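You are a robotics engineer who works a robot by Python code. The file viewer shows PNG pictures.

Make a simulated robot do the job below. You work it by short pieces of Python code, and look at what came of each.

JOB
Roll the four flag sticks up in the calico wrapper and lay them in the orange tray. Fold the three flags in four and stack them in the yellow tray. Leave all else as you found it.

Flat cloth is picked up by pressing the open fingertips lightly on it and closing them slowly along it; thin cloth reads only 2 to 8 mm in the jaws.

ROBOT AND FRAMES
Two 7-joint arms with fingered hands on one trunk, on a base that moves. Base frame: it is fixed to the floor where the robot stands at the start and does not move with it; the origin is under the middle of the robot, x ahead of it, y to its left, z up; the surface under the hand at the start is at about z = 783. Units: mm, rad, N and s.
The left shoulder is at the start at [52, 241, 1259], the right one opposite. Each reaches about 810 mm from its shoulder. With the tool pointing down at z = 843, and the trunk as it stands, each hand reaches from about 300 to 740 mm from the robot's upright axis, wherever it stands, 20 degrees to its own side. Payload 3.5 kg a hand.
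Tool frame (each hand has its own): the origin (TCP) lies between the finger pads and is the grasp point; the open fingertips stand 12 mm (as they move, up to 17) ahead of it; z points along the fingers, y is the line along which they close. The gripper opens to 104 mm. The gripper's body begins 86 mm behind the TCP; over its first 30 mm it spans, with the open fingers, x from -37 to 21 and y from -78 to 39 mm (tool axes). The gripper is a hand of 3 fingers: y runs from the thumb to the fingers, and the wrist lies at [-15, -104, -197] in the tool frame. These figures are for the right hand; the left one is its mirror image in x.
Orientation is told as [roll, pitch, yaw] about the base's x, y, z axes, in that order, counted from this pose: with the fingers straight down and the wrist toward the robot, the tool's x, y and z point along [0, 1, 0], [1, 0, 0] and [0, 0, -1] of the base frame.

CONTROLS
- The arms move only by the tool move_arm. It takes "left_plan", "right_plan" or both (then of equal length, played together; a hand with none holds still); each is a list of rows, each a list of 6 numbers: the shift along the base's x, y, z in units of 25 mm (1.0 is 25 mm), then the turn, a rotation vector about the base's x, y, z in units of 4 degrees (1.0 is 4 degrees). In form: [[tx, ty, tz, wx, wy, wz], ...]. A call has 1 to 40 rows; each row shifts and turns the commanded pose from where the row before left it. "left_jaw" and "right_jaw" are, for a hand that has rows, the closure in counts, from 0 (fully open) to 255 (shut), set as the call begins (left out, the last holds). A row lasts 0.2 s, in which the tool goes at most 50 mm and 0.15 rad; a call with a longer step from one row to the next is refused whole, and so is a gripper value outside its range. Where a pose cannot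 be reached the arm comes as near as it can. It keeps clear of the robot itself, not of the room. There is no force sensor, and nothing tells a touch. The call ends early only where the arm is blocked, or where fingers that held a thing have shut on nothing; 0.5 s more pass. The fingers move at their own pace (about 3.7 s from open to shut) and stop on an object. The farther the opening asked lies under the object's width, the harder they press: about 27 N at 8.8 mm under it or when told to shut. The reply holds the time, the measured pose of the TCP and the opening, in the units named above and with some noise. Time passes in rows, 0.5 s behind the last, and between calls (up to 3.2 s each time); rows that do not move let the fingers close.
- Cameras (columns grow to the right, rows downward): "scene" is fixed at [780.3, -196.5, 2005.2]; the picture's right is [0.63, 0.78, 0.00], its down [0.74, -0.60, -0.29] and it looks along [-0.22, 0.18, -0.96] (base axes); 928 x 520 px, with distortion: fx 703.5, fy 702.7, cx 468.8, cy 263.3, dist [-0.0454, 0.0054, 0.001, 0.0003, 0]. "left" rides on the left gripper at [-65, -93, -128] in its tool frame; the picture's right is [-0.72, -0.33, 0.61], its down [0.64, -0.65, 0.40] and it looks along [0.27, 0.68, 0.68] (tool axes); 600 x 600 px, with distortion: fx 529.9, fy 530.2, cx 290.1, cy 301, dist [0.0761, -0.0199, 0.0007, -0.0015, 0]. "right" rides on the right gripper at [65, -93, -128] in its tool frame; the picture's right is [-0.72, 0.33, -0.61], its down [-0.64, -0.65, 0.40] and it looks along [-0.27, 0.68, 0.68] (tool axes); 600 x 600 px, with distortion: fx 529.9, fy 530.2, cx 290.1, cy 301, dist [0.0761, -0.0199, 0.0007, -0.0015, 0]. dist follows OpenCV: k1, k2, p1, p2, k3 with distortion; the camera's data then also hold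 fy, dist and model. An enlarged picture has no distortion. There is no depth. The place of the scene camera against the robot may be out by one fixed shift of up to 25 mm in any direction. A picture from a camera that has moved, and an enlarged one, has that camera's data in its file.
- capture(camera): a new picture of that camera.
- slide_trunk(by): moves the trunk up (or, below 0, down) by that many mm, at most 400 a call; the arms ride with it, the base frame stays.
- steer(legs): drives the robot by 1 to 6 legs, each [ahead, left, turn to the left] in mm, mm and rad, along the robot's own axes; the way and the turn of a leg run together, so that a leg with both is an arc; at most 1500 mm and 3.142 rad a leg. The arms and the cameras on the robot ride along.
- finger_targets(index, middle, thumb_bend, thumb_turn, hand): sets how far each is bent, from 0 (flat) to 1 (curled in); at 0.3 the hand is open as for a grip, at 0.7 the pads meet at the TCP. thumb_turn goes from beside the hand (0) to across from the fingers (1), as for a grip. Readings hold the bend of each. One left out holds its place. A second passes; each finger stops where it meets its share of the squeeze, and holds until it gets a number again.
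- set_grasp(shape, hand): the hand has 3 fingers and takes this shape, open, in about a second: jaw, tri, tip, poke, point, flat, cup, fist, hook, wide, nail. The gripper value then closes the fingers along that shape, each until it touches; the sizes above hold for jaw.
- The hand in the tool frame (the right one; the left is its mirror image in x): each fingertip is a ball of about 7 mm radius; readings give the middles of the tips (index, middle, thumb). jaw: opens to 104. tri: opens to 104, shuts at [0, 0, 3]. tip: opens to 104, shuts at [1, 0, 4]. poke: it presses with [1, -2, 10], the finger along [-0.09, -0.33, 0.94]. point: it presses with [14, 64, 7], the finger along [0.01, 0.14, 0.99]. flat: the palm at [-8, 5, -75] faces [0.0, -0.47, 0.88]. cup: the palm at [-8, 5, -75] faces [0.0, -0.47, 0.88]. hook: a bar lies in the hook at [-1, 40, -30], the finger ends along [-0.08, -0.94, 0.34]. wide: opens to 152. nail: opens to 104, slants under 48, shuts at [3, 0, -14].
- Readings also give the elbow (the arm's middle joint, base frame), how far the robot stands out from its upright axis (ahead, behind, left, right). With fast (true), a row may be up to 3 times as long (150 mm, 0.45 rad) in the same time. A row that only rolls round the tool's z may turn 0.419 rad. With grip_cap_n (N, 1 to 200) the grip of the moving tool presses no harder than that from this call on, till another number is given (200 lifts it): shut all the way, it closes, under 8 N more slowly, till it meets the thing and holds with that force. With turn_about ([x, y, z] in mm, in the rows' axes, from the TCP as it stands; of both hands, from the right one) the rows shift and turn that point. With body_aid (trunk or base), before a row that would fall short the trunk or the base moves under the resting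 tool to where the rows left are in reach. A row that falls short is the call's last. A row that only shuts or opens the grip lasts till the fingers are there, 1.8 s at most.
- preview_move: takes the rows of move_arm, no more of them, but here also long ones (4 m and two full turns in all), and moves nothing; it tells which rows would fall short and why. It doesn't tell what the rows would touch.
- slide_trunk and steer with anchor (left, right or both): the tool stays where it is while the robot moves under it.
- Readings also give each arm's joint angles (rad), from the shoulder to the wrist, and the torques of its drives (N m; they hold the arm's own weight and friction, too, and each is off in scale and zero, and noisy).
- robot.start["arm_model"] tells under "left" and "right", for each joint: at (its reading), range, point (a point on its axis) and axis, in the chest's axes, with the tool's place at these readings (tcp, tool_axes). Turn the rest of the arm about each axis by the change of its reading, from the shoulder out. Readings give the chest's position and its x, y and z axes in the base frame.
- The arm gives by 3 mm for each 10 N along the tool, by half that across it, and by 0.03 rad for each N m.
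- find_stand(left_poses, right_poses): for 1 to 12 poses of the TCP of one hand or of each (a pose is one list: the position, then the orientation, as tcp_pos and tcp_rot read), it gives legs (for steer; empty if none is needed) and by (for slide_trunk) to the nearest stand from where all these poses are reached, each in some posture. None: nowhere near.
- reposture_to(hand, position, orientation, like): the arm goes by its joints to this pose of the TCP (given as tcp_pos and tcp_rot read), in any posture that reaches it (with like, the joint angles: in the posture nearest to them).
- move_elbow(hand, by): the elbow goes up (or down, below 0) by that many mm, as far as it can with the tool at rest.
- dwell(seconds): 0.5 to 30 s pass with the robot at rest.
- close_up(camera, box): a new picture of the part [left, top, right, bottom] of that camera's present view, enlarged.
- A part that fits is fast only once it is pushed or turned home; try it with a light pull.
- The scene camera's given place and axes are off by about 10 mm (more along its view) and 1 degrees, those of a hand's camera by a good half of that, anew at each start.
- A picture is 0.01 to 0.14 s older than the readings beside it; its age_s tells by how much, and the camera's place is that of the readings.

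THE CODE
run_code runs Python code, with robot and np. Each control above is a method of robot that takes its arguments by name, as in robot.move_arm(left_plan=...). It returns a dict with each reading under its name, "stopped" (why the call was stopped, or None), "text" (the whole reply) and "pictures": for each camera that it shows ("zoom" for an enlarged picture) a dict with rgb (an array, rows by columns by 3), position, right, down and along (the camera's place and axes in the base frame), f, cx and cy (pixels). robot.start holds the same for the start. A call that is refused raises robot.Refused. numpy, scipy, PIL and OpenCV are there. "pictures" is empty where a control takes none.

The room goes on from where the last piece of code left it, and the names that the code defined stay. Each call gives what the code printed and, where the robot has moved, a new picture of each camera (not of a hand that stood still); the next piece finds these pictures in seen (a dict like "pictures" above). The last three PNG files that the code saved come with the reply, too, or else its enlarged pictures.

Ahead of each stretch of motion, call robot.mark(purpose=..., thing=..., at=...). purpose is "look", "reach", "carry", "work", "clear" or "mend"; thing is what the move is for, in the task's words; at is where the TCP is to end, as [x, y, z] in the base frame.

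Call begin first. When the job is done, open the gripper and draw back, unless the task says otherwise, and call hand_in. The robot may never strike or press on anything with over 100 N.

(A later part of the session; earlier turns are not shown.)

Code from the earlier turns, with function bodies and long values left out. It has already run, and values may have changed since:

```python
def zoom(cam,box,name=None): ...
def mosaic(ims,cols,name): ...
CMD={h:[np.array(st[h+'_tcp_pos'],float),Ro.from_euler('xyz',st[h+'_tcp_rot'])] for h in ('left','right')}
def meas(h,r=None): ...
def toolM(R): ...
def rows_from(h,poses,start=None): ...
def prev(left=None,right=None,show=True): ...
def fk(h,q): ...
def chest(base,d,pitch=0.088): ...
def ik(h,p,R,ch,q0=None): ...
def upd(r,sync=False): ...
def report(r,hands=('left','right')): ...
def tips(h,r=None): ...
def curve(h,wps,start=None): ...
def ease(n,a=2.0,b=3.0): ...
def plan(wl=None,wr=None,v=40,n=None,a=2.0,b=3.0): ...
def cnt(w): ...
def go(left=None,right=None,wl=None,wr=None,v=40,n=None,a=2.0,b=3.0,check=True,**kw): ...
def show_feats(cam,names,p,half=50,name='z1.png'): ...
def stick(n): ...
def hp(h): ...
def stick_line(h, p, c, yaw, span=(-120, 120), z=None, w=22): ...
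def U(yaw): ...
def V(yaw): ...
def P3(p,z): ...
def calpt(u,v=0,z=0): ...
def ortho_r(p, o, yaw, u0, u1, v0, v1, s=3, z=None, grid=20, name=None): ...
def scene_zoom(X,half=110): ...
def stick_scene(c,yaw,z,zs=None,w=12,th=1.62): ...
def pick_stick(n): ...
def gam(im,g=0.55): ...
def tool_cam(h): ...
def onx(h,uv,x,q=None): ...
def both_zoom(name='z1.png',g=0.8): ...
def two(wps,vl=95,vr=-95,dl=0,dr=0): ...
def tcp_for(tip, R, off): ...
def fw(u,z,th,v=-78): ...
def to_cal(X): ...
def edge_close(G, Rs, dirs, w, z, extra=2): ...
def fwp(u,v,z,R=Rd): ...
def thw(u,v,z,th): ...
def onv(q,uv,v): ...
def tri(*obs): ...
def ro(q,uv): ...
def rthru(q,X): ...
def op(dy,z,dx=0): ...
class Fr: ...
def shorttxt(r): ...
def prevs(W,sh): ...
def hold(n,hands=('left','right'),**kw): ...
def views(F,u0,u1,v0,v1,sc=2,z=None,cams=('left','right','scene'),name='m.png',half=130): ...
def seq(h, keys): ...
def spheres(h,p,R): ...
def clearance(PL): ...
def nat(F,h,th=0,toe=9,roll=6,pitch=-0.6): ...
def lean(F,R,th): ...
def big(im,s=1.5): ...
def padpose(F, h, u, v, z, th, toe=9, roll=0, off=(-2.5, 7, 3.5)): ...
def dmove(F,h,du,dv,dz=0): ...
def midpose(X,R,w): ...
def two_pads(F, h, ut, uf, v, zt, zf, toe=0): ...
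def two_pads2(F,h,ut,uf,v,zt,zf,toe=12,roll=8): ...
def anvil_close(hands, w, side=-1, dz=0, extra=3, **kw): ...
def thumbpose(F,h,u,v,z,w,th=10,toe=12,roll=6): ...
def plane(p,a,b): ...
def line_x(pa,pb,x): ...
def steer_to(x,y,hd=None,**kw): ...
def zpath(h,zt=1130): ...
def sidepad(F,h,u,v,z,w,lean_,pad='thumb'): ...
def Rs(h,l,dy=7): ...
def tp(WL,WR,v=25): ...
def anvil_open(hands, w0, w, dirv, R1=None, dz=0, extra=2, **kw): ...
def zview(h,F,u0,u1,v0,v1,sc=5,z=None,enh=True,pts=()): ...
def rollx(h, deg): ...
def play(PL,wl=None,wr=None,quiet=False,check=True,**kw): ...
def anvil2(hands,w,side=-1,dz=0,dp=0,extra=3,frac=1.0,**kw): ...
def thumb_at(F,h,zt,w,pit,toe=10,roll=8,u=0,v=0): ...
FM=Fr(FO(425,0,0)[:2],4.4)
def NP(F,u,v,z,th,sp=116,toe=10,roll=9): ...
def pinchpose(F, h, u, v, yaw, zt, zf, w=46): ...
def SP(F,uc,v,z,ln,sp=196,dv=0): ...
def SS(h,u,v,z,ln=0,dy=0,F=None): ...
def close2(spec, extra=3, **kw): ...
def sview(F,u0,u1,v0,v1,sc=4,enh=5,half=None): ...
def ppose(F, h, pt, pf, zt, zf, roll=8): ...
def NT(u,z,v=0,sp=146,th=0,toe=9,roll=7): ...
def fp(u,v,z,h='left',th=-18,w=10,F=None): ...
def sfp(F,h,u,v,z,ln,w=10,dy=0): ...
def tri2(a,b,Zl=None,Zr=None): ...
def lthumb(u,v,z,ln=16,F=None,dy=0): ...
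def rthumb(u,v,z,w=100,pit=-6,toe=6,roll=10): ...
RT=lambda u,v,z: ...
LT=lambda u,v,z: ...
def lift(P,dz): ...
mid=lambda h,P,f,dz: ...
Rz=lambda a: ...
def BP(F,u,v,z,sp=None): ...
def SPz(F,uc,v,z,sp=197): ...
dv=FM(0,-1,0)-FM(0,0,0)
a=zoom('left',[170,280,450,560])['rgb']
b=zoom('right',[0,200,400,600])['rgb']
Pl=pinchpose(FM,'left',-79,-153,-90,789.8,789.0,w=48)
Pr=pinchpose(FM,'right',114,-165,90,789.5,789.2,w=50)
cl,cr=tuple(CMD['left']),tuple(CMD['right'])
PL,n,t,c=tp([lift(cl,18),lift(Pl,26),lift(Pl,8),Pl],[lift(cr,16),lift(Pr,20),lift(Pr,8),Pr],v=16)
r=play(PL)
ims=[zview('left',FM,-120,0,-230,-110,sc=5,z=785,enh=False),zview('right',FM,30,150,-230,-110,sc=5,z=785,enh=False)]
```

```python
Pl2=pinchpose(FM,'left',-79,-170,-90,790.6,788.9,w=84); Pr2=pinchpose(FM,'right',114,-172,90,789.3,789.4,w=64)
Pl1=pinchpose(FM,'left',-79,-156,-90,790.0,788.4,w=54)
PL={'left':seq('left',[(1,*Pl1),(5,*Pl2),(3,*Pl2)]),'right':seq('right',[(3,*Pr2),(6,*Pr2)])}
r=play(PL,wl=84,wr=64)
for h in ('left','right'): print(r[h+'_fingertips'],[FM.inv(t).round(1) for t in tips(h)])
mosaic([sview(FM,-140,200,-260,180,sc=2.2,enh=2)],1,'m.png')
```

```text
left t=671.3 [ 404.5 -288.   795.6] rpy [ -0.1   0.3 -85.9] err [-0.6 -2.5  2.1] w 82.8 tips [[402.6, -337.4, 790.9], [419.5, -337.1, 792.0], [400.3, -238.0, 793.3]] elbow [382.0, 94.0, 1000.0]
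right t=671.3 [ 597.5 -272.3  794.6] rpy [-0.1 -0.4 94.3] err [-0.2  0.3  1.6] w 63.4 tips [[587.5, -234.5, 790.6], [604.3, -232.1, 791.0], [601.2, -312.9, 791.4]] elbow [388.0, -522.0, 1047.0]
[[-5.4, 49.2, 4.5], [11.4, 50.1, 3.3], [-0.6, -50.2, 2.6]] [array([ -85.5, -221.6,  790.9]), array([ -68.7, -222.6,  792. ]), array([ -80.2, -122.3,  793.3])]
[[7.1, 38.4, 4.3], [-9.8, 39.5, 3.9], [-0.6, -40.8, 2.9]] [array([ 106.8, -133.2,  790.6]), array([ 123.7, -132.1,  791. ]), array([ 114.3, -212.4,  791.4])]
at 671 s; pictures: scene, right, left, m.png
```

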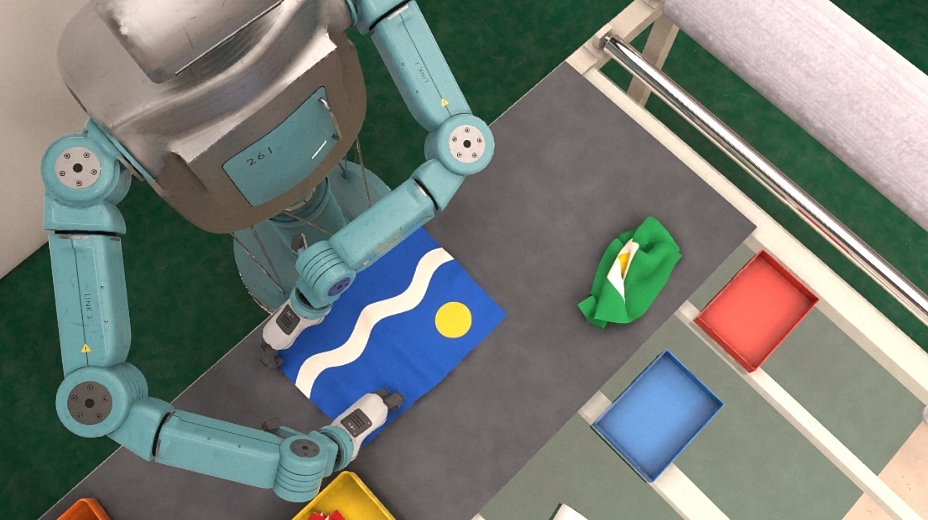

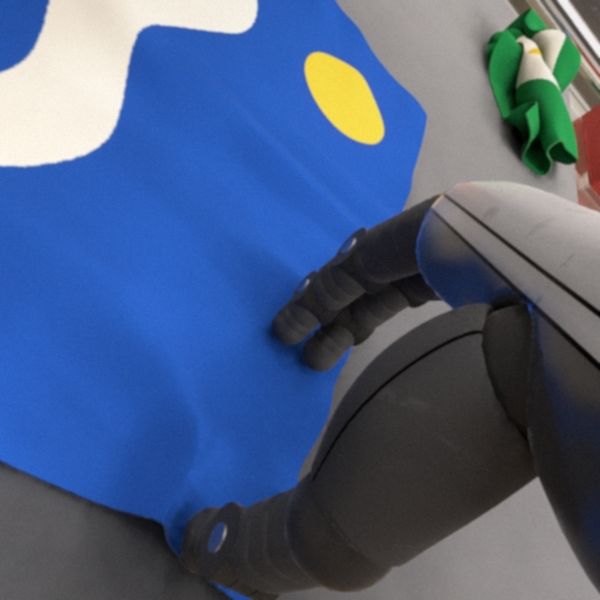

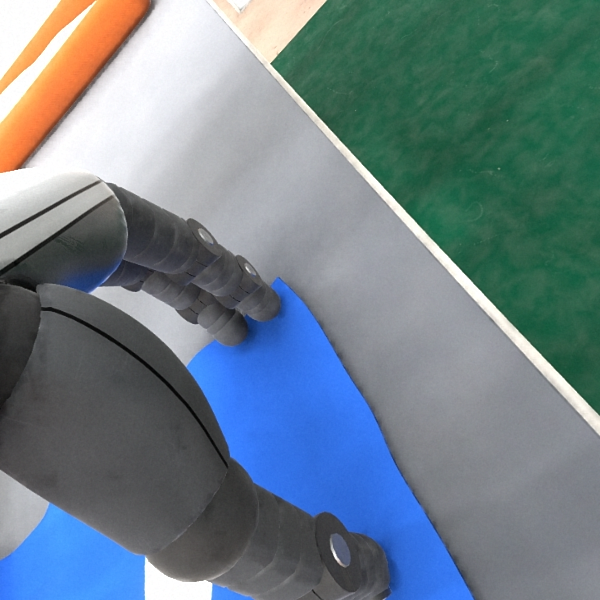

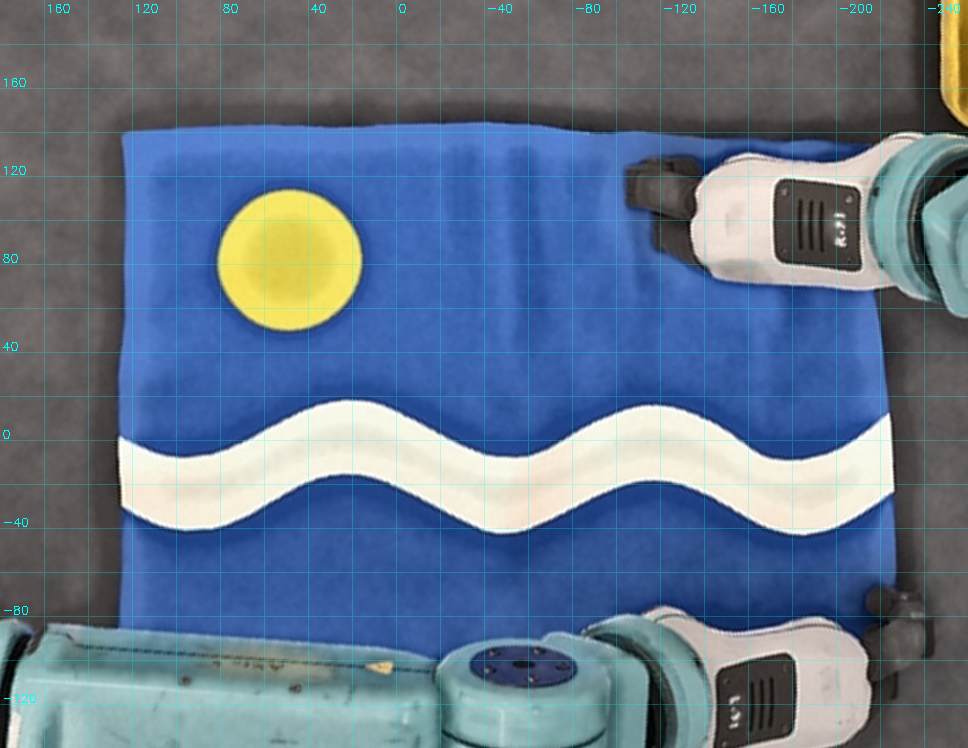

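```python
Pl=pinchpose(FM,'left',-80,-41.5,-90,789.7,789.0,w=46); Pr=pinchpose(FM,'right',120,-43,90,789.5,789.0,w=46)
robot.mark(purpose='reach',thing='blue flag: middle line',at=[float(x) for x in Pr[0]])
cl,cr=tuple(CMD['left']),tuple(CMD['right'])
r=play({'left':seq('left',[(2,*lift(cl,14))]),'right':seq('right',[(2,*lift(cr,14))])},quiet=True) if False else None
WL=[lift(cl,16),(FM(-80,-110,835),Pl[1]),lift(Pl,38)]; WR=[lift(cr,16),(FM(117,-110,835),Pr[1]),lift(Pr,38)]
PL,n,t,c=tp(WL,WR,v=26); print(n,t,c)
# first row goes up with the jaws as they are
P1={h:PL[h][:2] for h in PL}; P2={h:PL[h][2:] for h in PL}; print([ (PL['left'][i][0][2]).round(1) for i in range(4)])
```

```text
9 OK 96
[np.float64(799.3), np.float64(816.2), np.float64(827.7), np.float64(833.7)]
at 671 s; pictures: scene
```

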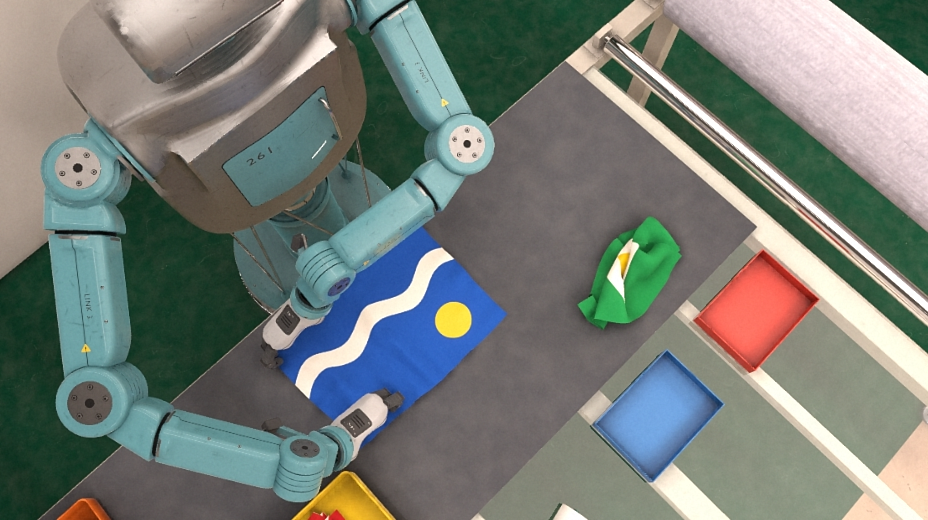

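```python
r=play(P1,quiet=True); r=play(P2,wl=46,wr=46)
mosaic([sview(FM,-140,180,-260,160,sc=2.2,enh=2),zview('left',FM,-140,180,-260,160,sc=2.2,z=784.5,enh=False),zview('right',FM,-140,180,-260,160,sc=2.2,z=784.5,enh=False)],2,'m.png')
```

```text
left t=674.1 [ 393.6 -158.8  831. ] rpy [ -0.1   0.4 -85.7] err [-0.7 -1.4 -0.1] w 44.8 tips [[390.3, -189.4, 826.6], [407.3, -188.3, 826.6], [391.9, -128.6, 828.6]] elbow [373.0, 223.0, 1019.0]
right t=674.1 [ 593.6 -143.8  831.1] rpy [-0.   0.3 94.3] err [-0.2 -0.2  0.1] w 45.6 tips [[585.7, -114.2, 826.4], [602.3, -113.5, 827.6], [596.1, -175.5, 827.5]] elbow [428.0, -450.9, 1060.0]
at 674 s; pictures: scene, right, left, m.png
```

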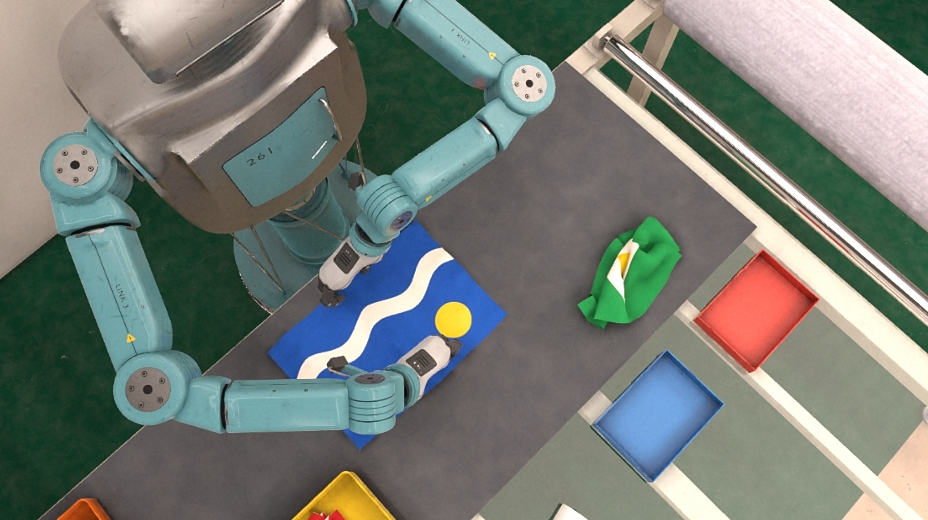

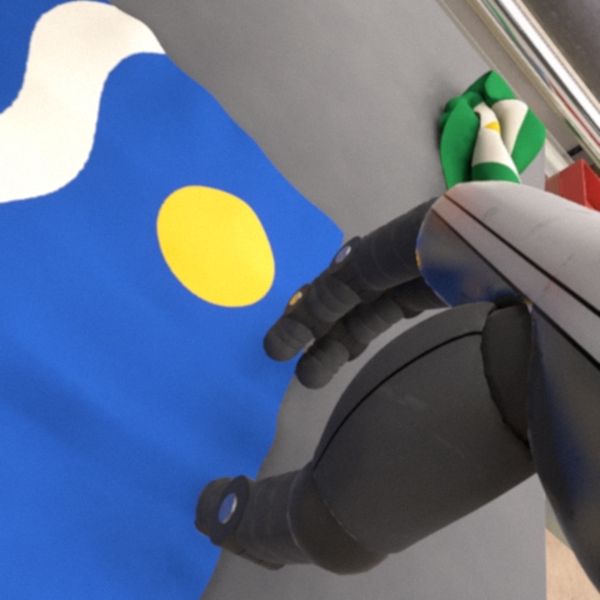

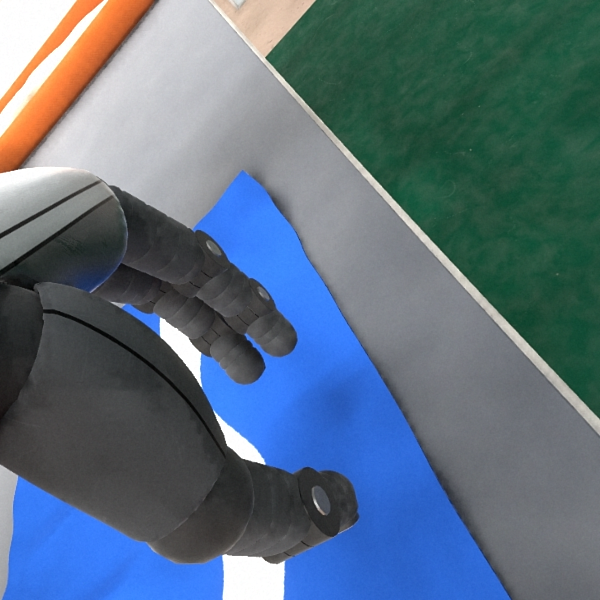

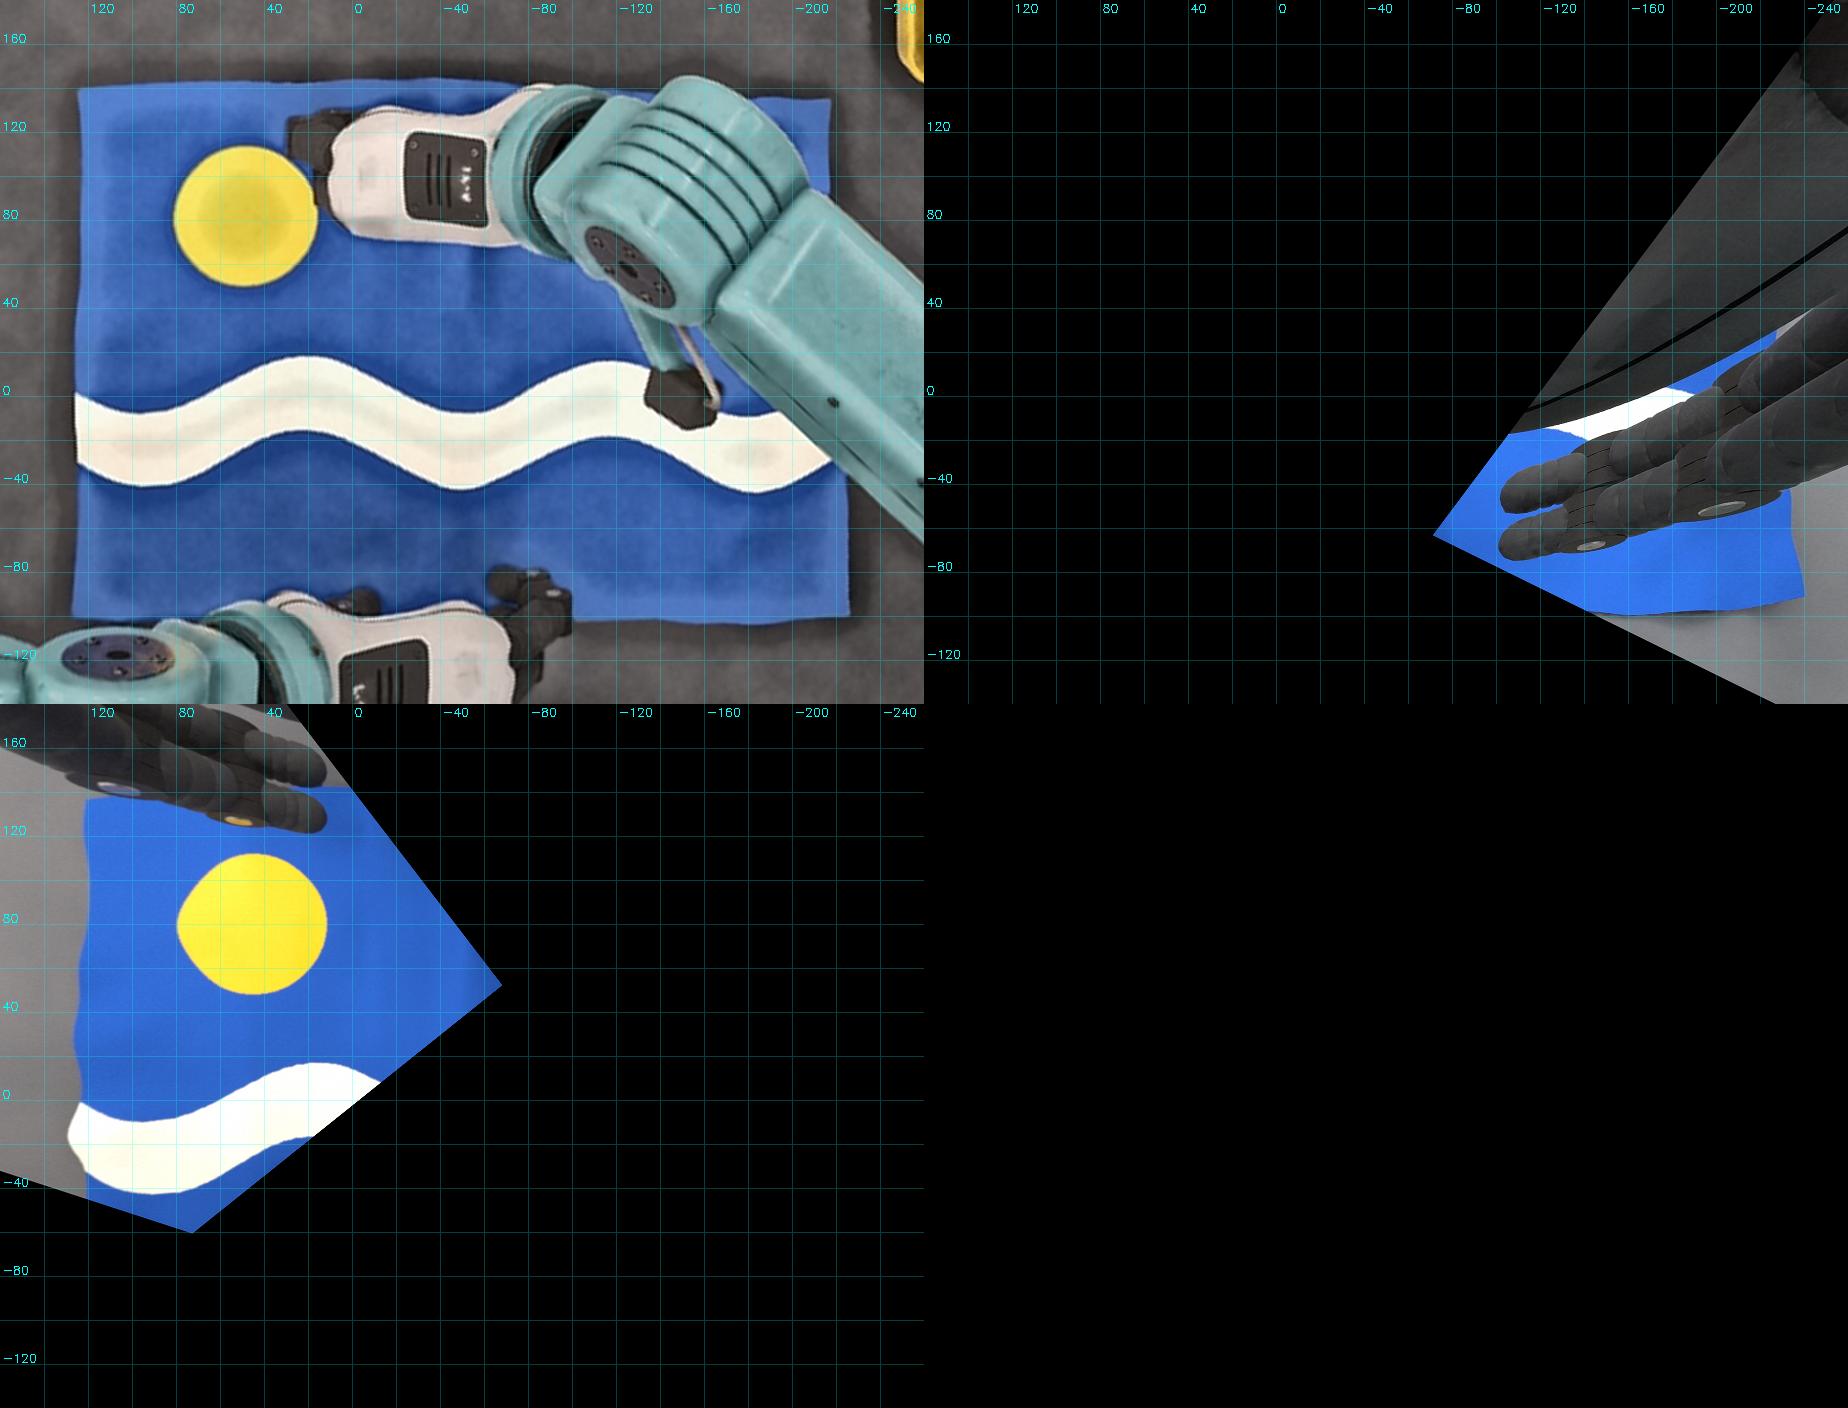

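```python
Pl=pinchpose(FM,'left',-79,-42.8,-90,789.9,788.8,w=46); Pr=pinchpose(FM,'right',120,-45,90,789.3,788.6,w=46)
r=go(left=[Pl],right=[Pr],v=14)
for h in ('left','right'): print(r[h+'_fingertips'],[FM.inv(t).round(1) for t in tips(h)])
```

```text
left t=675.6 [ 395.4 -160.9  796. ] rpy [ -0.    0.4 -85.7] err [ 0.  -2.3  3. ] w 44.8 tips [[391.2, -190.4, 792.6], [409.1, -190.4, 791.6], [393.7, -130.7, 793.6]] elbow [366.0, 219.9, 1001.0]
right t=675.6 [ 593.6 -144.9  794.8] rpy [-0.1  0.2 94.3] err [-0.4  0.7  2.1] w 45.6 tips [[585.7, -115.3, 790.2], [602.4, -114.6, 791.3], [596.1, -176.6, 791.1]] elbow [424.0, -445.0, 1040.0]
[[-6.4, 29.1, 3.2], [11.5, 30.5, 4.2], [0.6, -30.2, 2.6]] [array([-85.6, -74.1, 792.6]), array([-67.7, -75.6, 791.6]), array([-78.5, -14.8, 793.6])]
[[5.7, 30.1, 4.5], [-11.0, 29.6, 3.4], [-0.1, -31.8, 3.8]] [array([114. , -14.2, 790.2]), array([130.7, -14.7, 791.3]), array([119.7, -76.1, 791.1])]
at 676 s; pictures: scene, right, left
```

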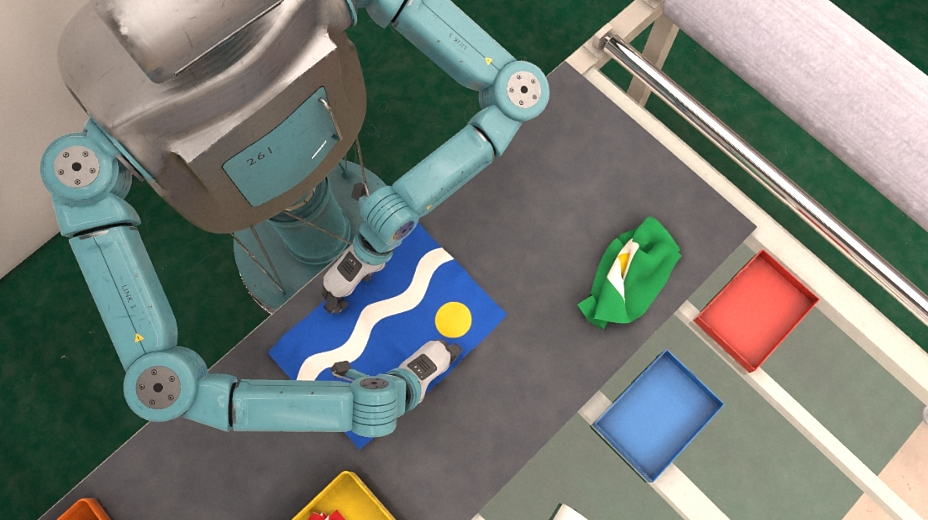

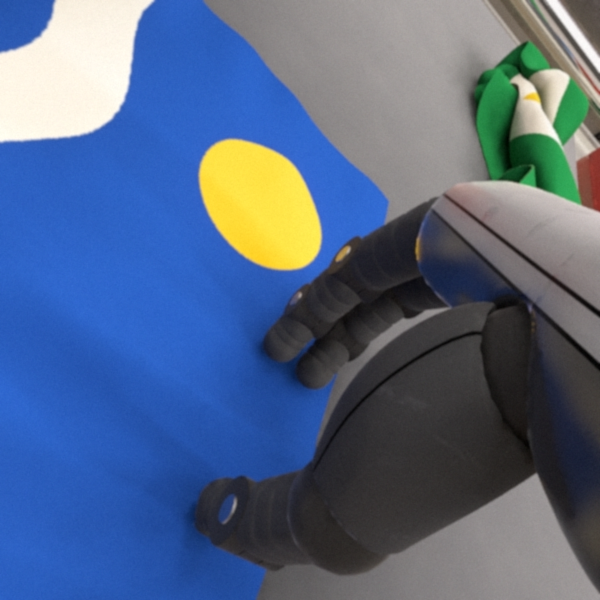

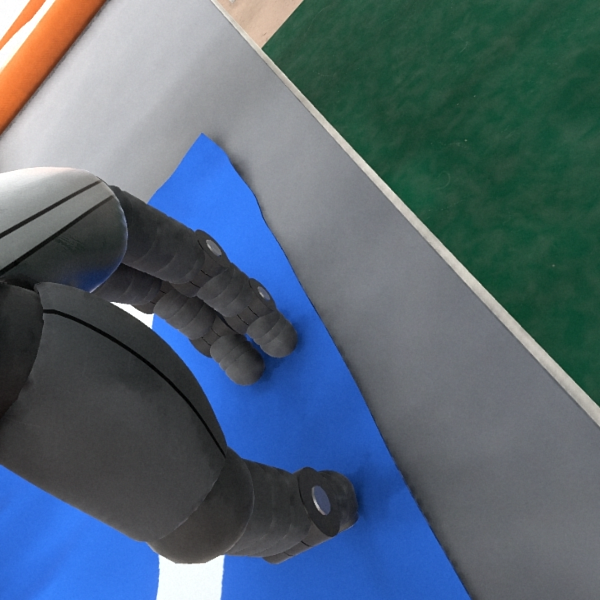

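```python
r=close2({'left':(45,0,0.3,0,0),'right':(46,0,0,-0.6,-0.6)})
for h in ('left','right'): print(r[h+'_fingertips'],[FM.inv(t).round(1) for t in tips(h)])
mosaic([sview(FM,-140,180,-260,160,sc=2.6,enh=2)],1,'m.png')
```

```text
left t=678.4 [ 394.8 -161.5  796. ] rpy [  0.1   0.5 -85.8] err [-0.6 -2.9  2.7] w 5.6 tips [[390.2, -180.7, 792.6], [406.3, -169.7, 792.1], [393.4, -159.7, 793.3]] elbow [366.0, 219.0, 1001.0]
right t=678.4 [ 594.5 -145.6  795.6] rpy [ 0.  -0.2 94.3] err [ 0.5 -0.   2.9] w 0.0 tips [[589.0, -145.8, 792.8], [605.1, -141.4, 790.8], [595.5, -163.3, 792.0]] elbow [424.0, -445.0, 1039.0]
[[-6.0, 18.8, 3.2], [10.9, 9.1, 3.8], [-1.3, -1.9, 2.7]] [array([-85.9, -64.4, 792.6]), array([-68.9, -54.7, 792.1]), array([-81.1, -43.7, 793.3])]
[[5.5, 0.2, 2.8], [-10.9, 3.4, 4.8], [0.3, -17.7, 3.5]] [array([115. , -44.9, 792.8]), array([131.4, -41.7, 790.8]), array([120.2, -62.8, 792. ])]
at 678 s; pictures: scene, right, left, m.png
```

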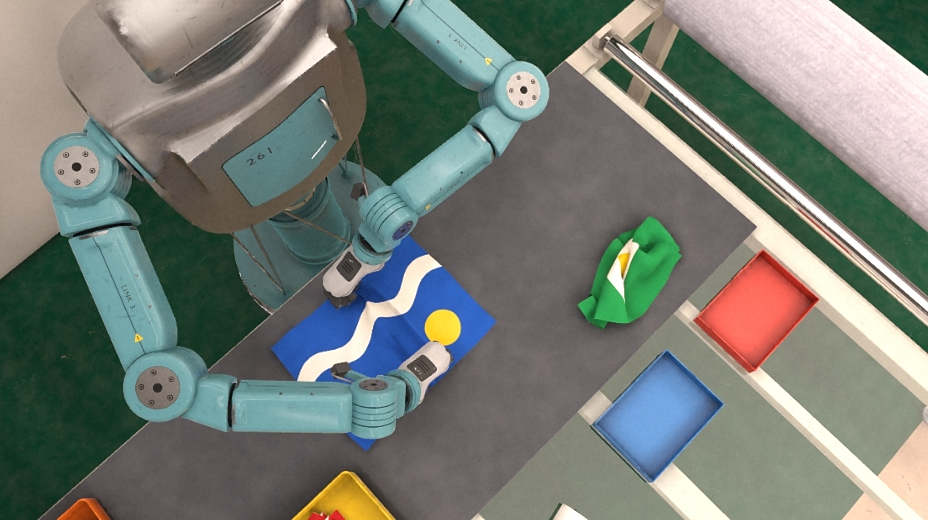

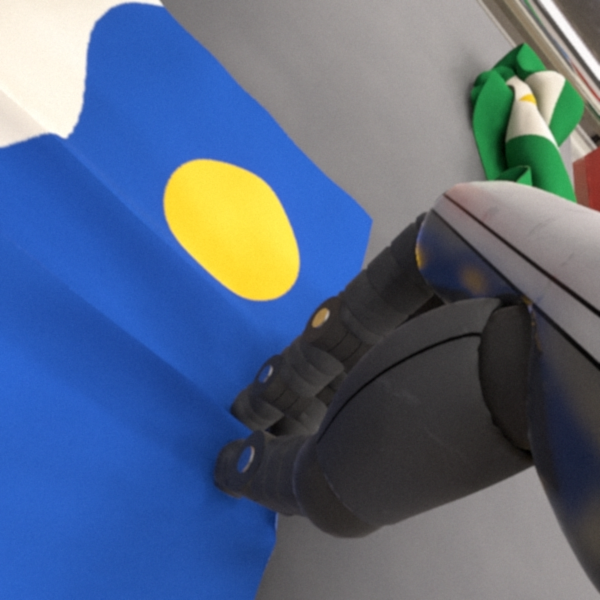

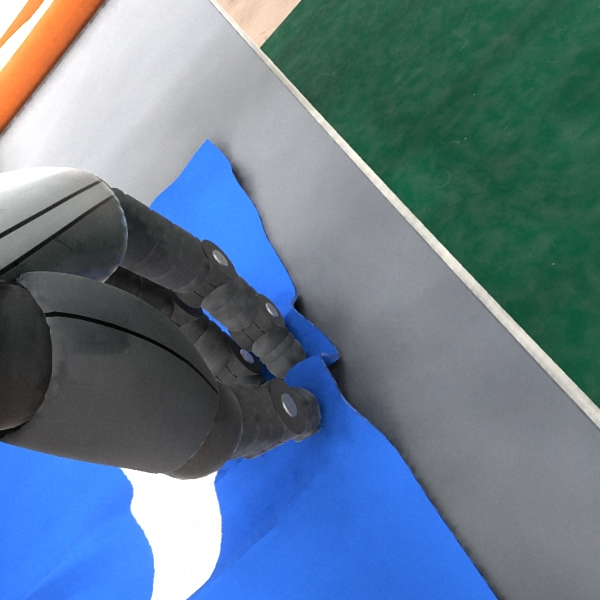

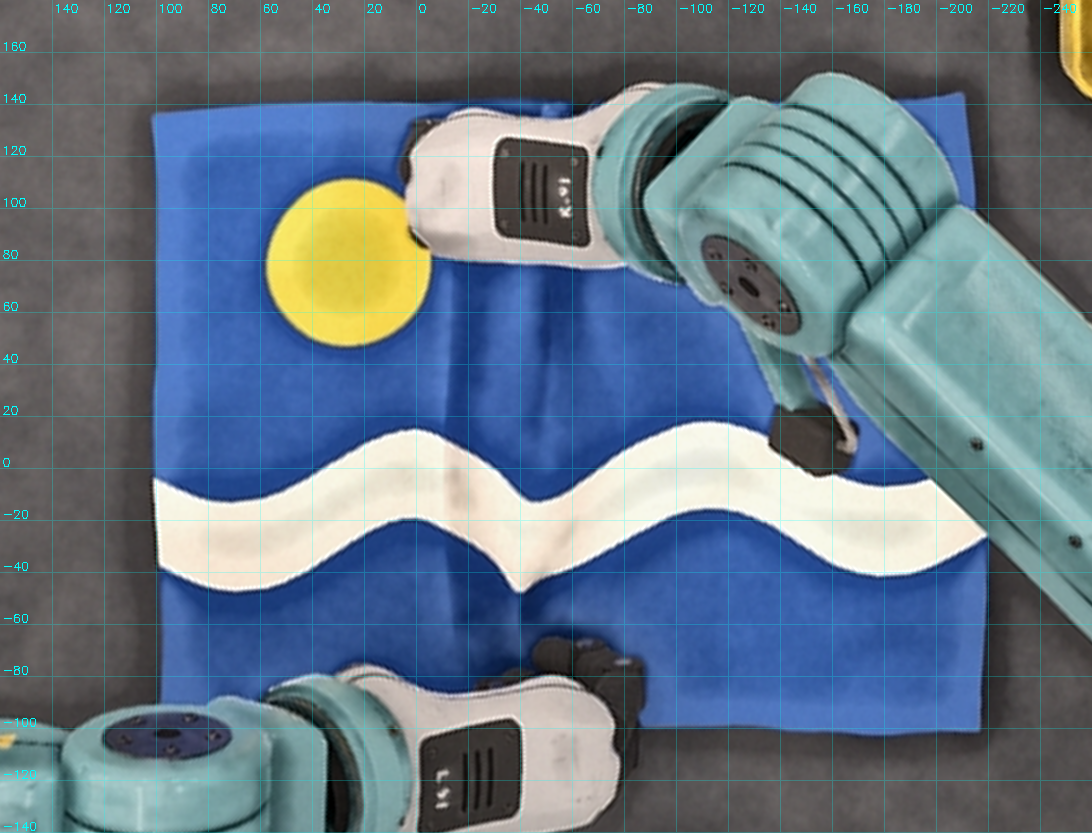

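```python
robot.mark(purpose='work',thing='blue flag: first fold',at=[float(x) for x in FM(120,-104,802)])
cl,cr=tuple(CMD['left']),tuple(CMD['right'])
PL={'left':seq('left',[(1,*lift(cl,3.5)),(2,*lift(cl,4.5)),(5,dmove(FM,'left',0,6,50),cl[1])]),'right':seq('right',[(1,*lift(cr,3.2)),(2,*lift(cr,4.2)),(5,dmove(FM,'right',0,6,50),cr[1])])}
r=play(PL)
for h in ('left','right'): print(r[h+'_fingertips'],[FM.inv(t).round(1) for t in tips(h)])
```

```text
left t=680.8 [ 395.  -153.6  843.7] rpy [  0.    0.9 -85.7] err [ 0.1 -0.9  0.4] w 5.4 tips [[390.5, -171.8, 840.3], [406.5, -161.8, 839.8], [393.3, -152.5, 842.3]] elbow [375.0, 227.0, 1029.0]
right t=680.8 [ 593.2 -139.8  843.1] rpy [ 0.1 -0.2 94.4] err [-0.3 -0.2  0.4] w 0.0 tips [[588.1, -143.1, 840.8], [603.9, -137.9, 840.0], [593.9, -155.9, 839.4]] elbow [429.0, -450.0, 1065.0]
[[-5.8, 17.9, 3.1], [10.9, 9.1, 3.8], [-1.6, -1.2, 1.4]] [array([-84.8, -55.6, 840.3]), array([-68.1, -46.8, 839.8]), array([-80.6, -36.5, 842.3])]
[[5.3, -2.9, 2.3], [-10.8, 1.1, 3.1], [0.5, -16.1, 3.7]] [array([114.4, -42.1, 840.8]), array([130.5, -38.1, 840. ]), array([119.2, -55.3, 839.4])]
at 681 s; pictures: scene, right, left
```

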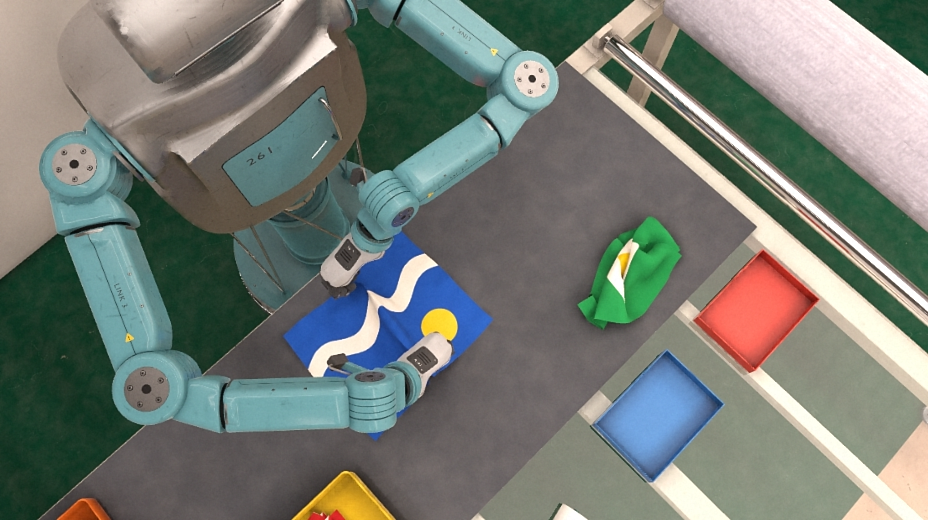

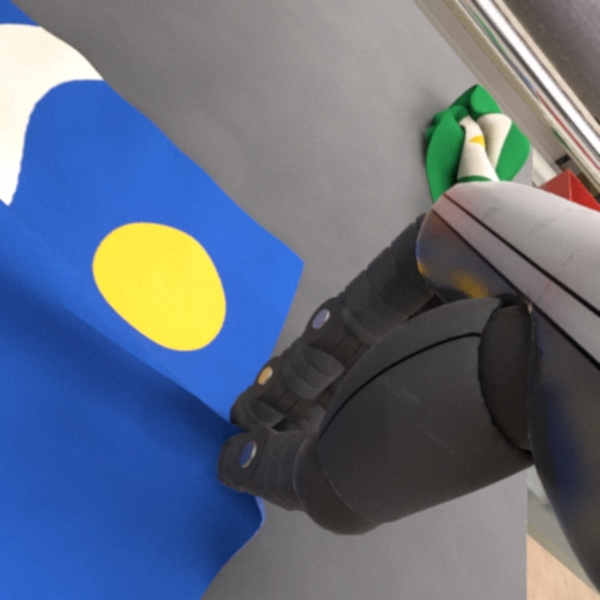

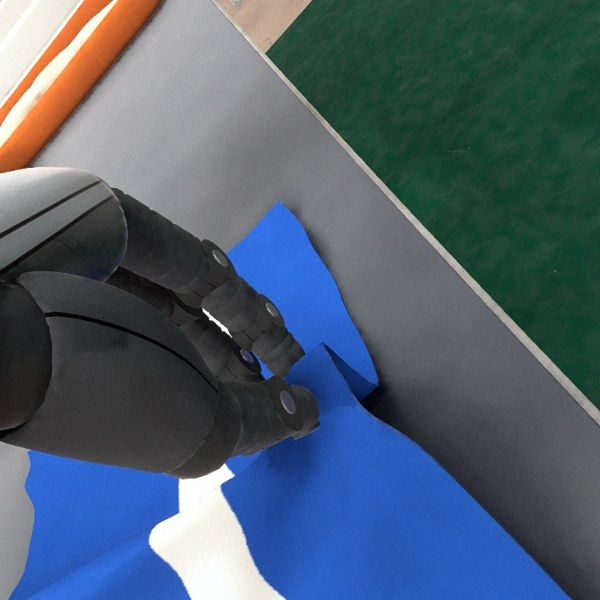

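```python
W=[SP(FM,20.5,-20,930,0,199,dv=0),SP(FM,20.5,30,985,0,199,dv=2),SP(FM,20.5,100,985,0,199,dv=3)]
PL,n,t,c=tp([w[0] for w in W],[w[1] for w in W],v=26); print(n,t,c)
if t=='OK': r=play(PL)
a=hp('left')['rgb']; b=hp('right')['rgb']
```

```text
12 OK 99
left t=683.5 [384.3 -18.7 985.8] rpy [ -0.    0.1 -85.8] err [-0.2 -0.9  0.8] w 5.4 tips [[379.8, -37.0, 982.7], [395.8, -27.0, 982.0], [382.6, -17.6, 984.4]] elbow [316.0, 344.0, 1104.0]
right t=683.5 [582.5   1.  985.5] rpy [ 0.1 -0.1 94.3] err [-0.2  0.5  0.5] w 0.0 tips [[577.4, -2.3, 983.2], [593.2, 2.9, 982.4], [583.2, -15.1, 981.8]] elbow [452.0, -333.0, 1144.0]
at 684 s; pictures: scene, right, left
```

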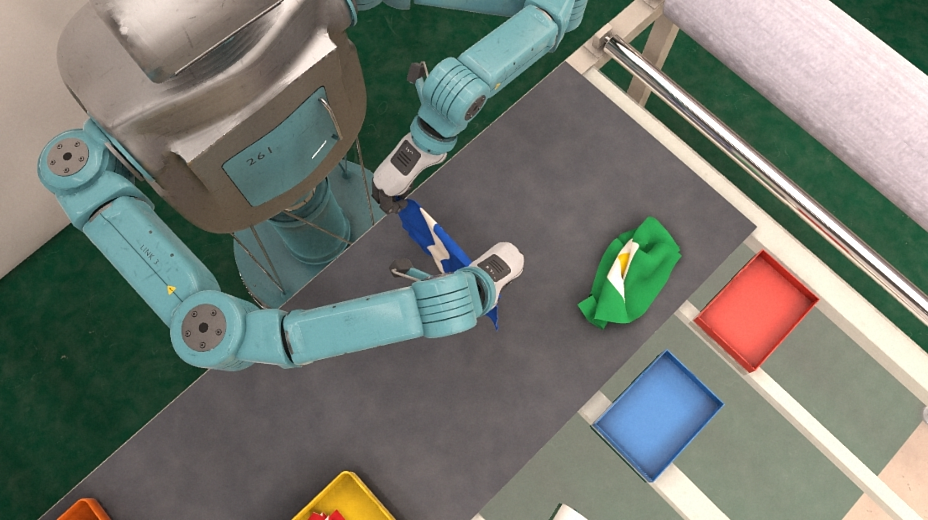

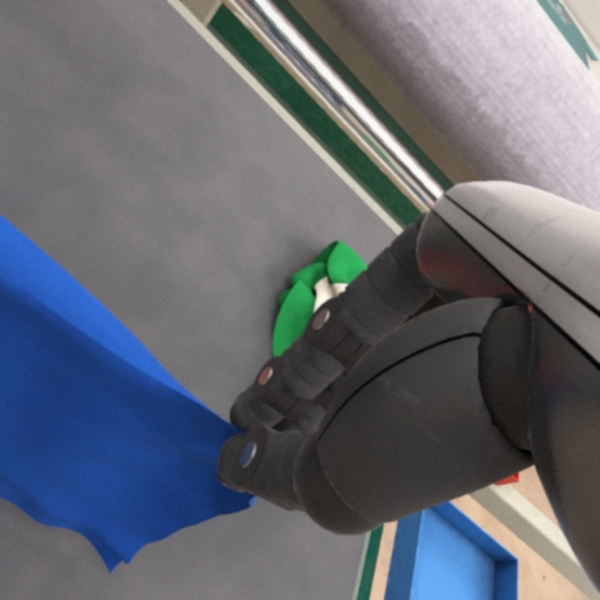

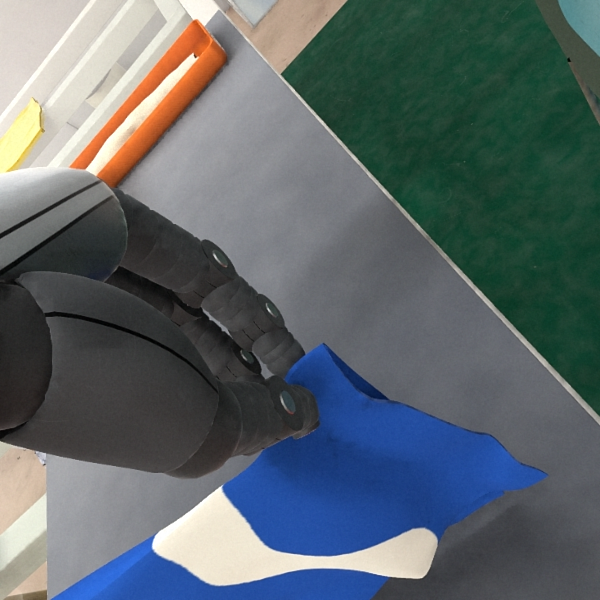

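```python
W=[SP(FM,20.5,84,957,-4,199,dv=3),SP(FM,20.5,0,890,-10,199,dv=3),SP(FM,20.5,-65,835,-14,199,dv=3),SP(FM,20.5,-104,802,-16,199,dv=3)]
PL,n,t,c=tp([w[0] for w in W],[w[1] for w in W],v=20); print(n,t,c)
if t=='OK': r=play(PL)
for h in ('left','right'): print([FM.inv(t).round(1) for t in tips(h)])
mosaic([sview(FM,-140,180,-180,120,sc=3,enh=4),zview('right',FM,-140,180,-180,120,sc=3,z=786)],2,'m.png')
```

```text
17 OK 99
left t=689.8 [ 399.2 -221.8  801.9] rpy [  0.   15.8 -85.9] err [-1.  -0.6 -0.1] w 5.2 tips [[394.6, -238.6, 794.0], [410.6, -228.7, 795.8], [397.5, -220.4, 800.9]] elbow [396.0, 105.0, 1030.0]
right t=689.8 [ 597.8 -202.8  802. ] rpy [  0.2 -15.8  94.2] err [-0.6  0.1  0. ] w 0.0 tips [[592.7, -205.4, 799.0], [608.4, -200.1, 799.3], [598.2, -216.5, 794.4]] elbow [389.0, -497.0, 1013.0]
[array([ -85.9, -122.4,  794. ]), array([ -69.2, -113.8,  795.8]), array([ -81.6, -104.5,  800.9])]
[array([ 114.1, -104.5,  799. ]), array([ 130.2, -100.5,  799.3]), array([ 118.8, -116. ,  794.4])]
at 690 s; pictures: scene, right, left, m.png
```

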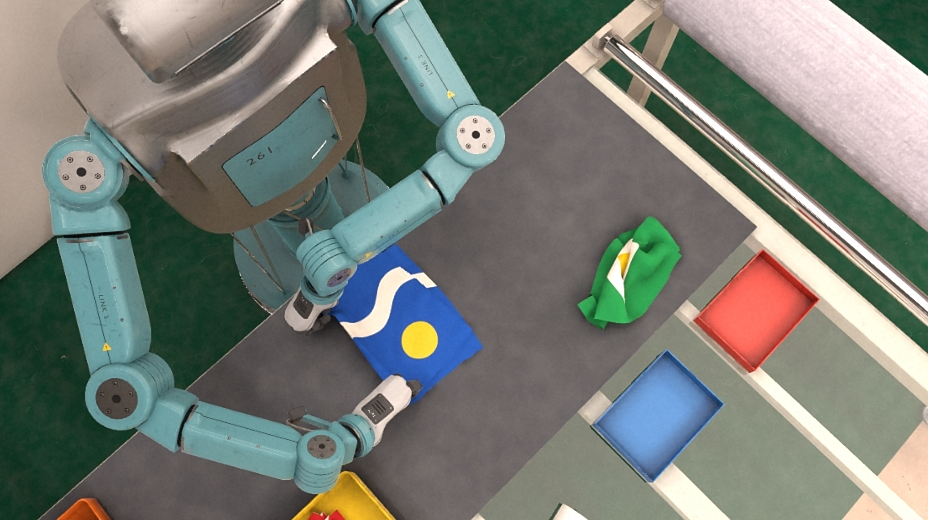

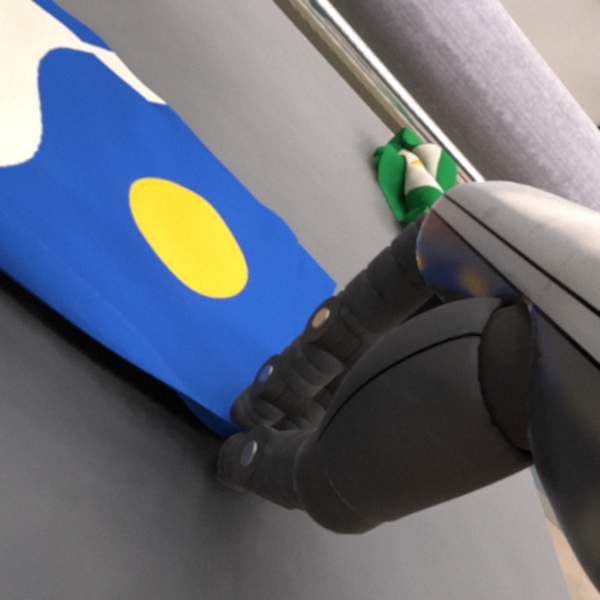

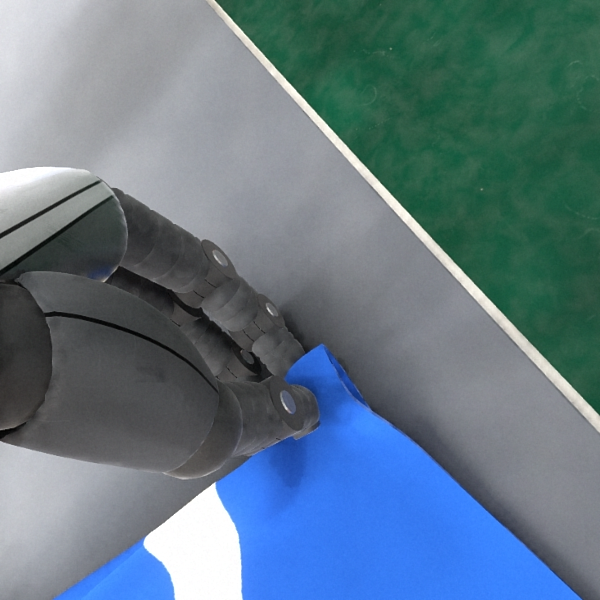

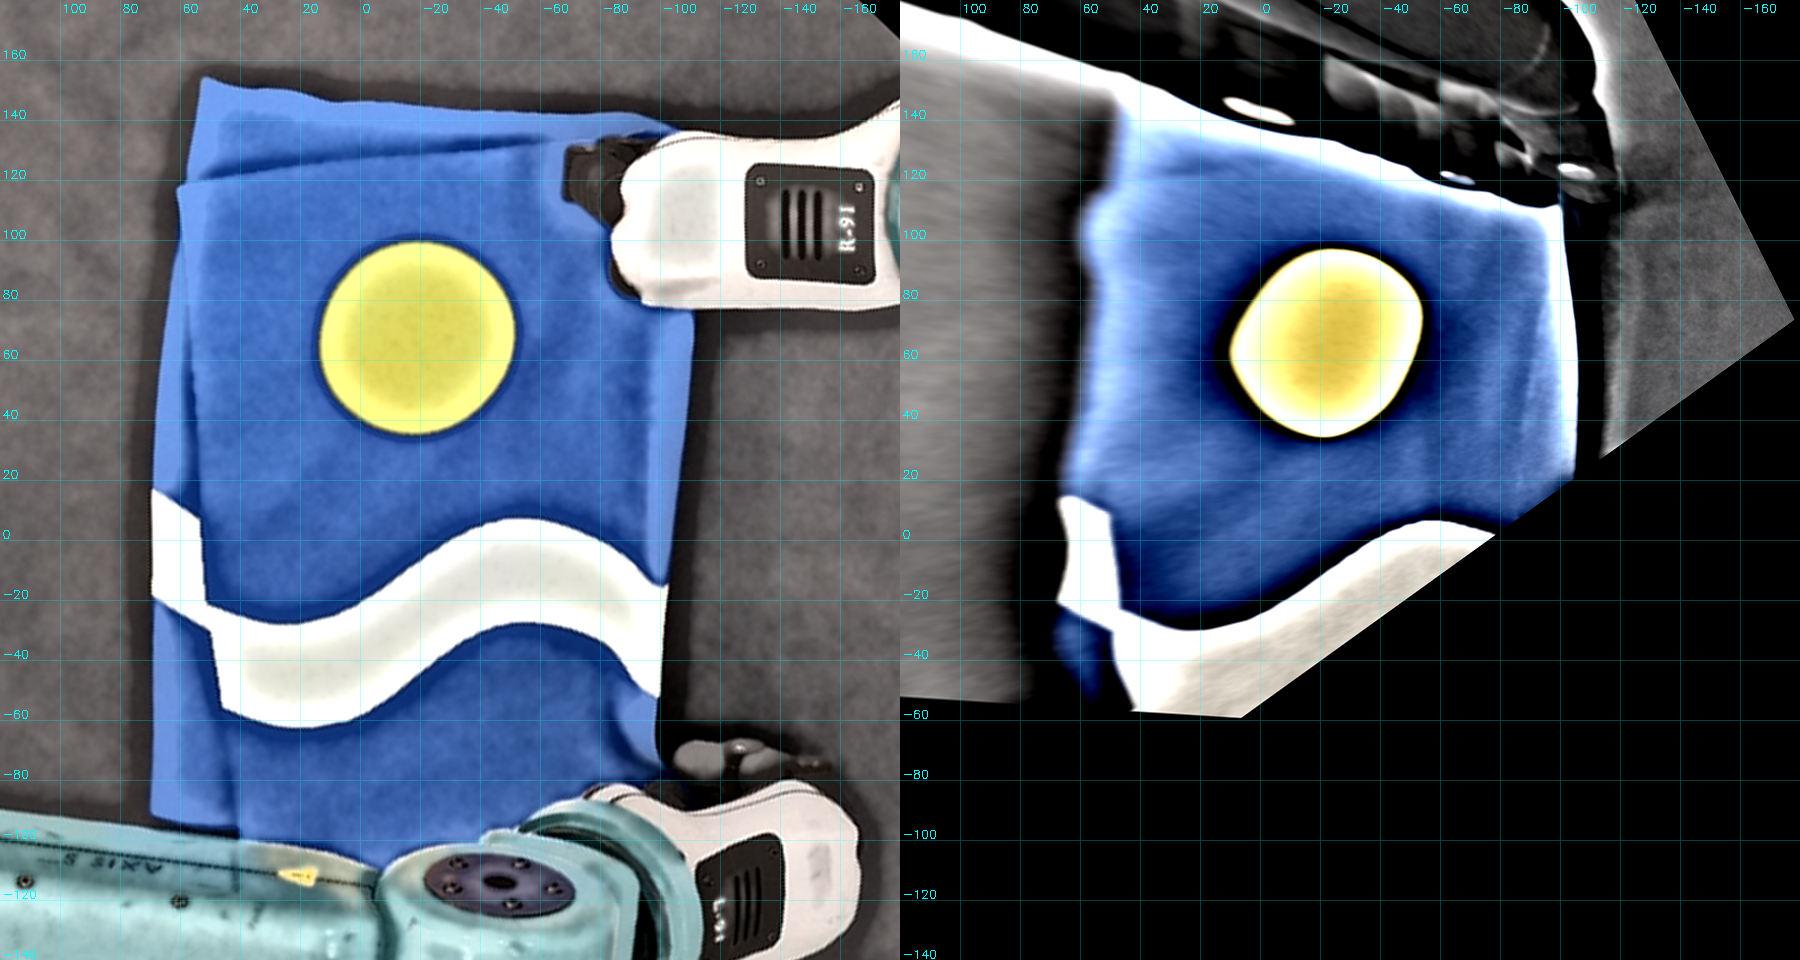

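```python
robot.mark(purpose='clear',thing='blue flag',at=[float(x) for x in FM(120,-110,830)])
cl,cr=tuple(CMD['left']),tuple(CMD['right'])
PL={'left':seq('left',[(4,dmove(FM,'left',0,-9,3),cl[1])]),'right':seq('right',[(4,dmove(FM,'right',0,-9,3),cr[1])])}
r=play(PL,wl=26,wr=26,quiet=True)
Pl=pinchpose(FM,'left',-70,6,-90+5,790.9,790.0,w=26); Pr=pinchpose(FM,'right',92,20,90+5,790.5,790.0,w=26)
a=SP(FM,20,-108,838,-10,195)
PL,n,t,c=tp([a[0],(FM(-74,-50,845),Pl[1]),lift(Pl,34)],[a[1],(FM(104,-40,845),Pr[1]),lift(Pr,34)],v=28); print(n,t,c)
robot.mark(purpose='work',thing='blue flag: square the top layer',at=[float(x) for x in Pr[0]])
r=play(PL)
mosaic([sview(FM,-140,180,-180,120,sc=3,enh=4),zview('right',FM,-140,180,-180,120,sc=3,z=786),zview('left',FM,-140,180,-180,120,sc=3,z=786)],2,'m.png')
```

```text
10 OK 71
left t=693.5 [ 399.5 -109.4  828.4] rpy [ -0.3   1.  -80.6] err [-1.1 -0.1  0.2] w 27.2 tips [[396.7, -129.4, 823.9], [413.4, -127.1, 824.1], [395.8, -88.3, 825.5]] elbow [352.0, 269.0, 1022.0]
right t=693.5 [560.7 -83.1 828. ] rpy [-0.   0.1 99.3] err [-0.4 -0.2  0. ] w 25.4 tips [[552.3, -64.5, 824.2], [568.1, -61.7, 824.4], [564.1, -104.1, 825.2]] elbow [436.0, -414.0, 1053.0]
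at 694 s; pictures: scene, right, left, m.png
```

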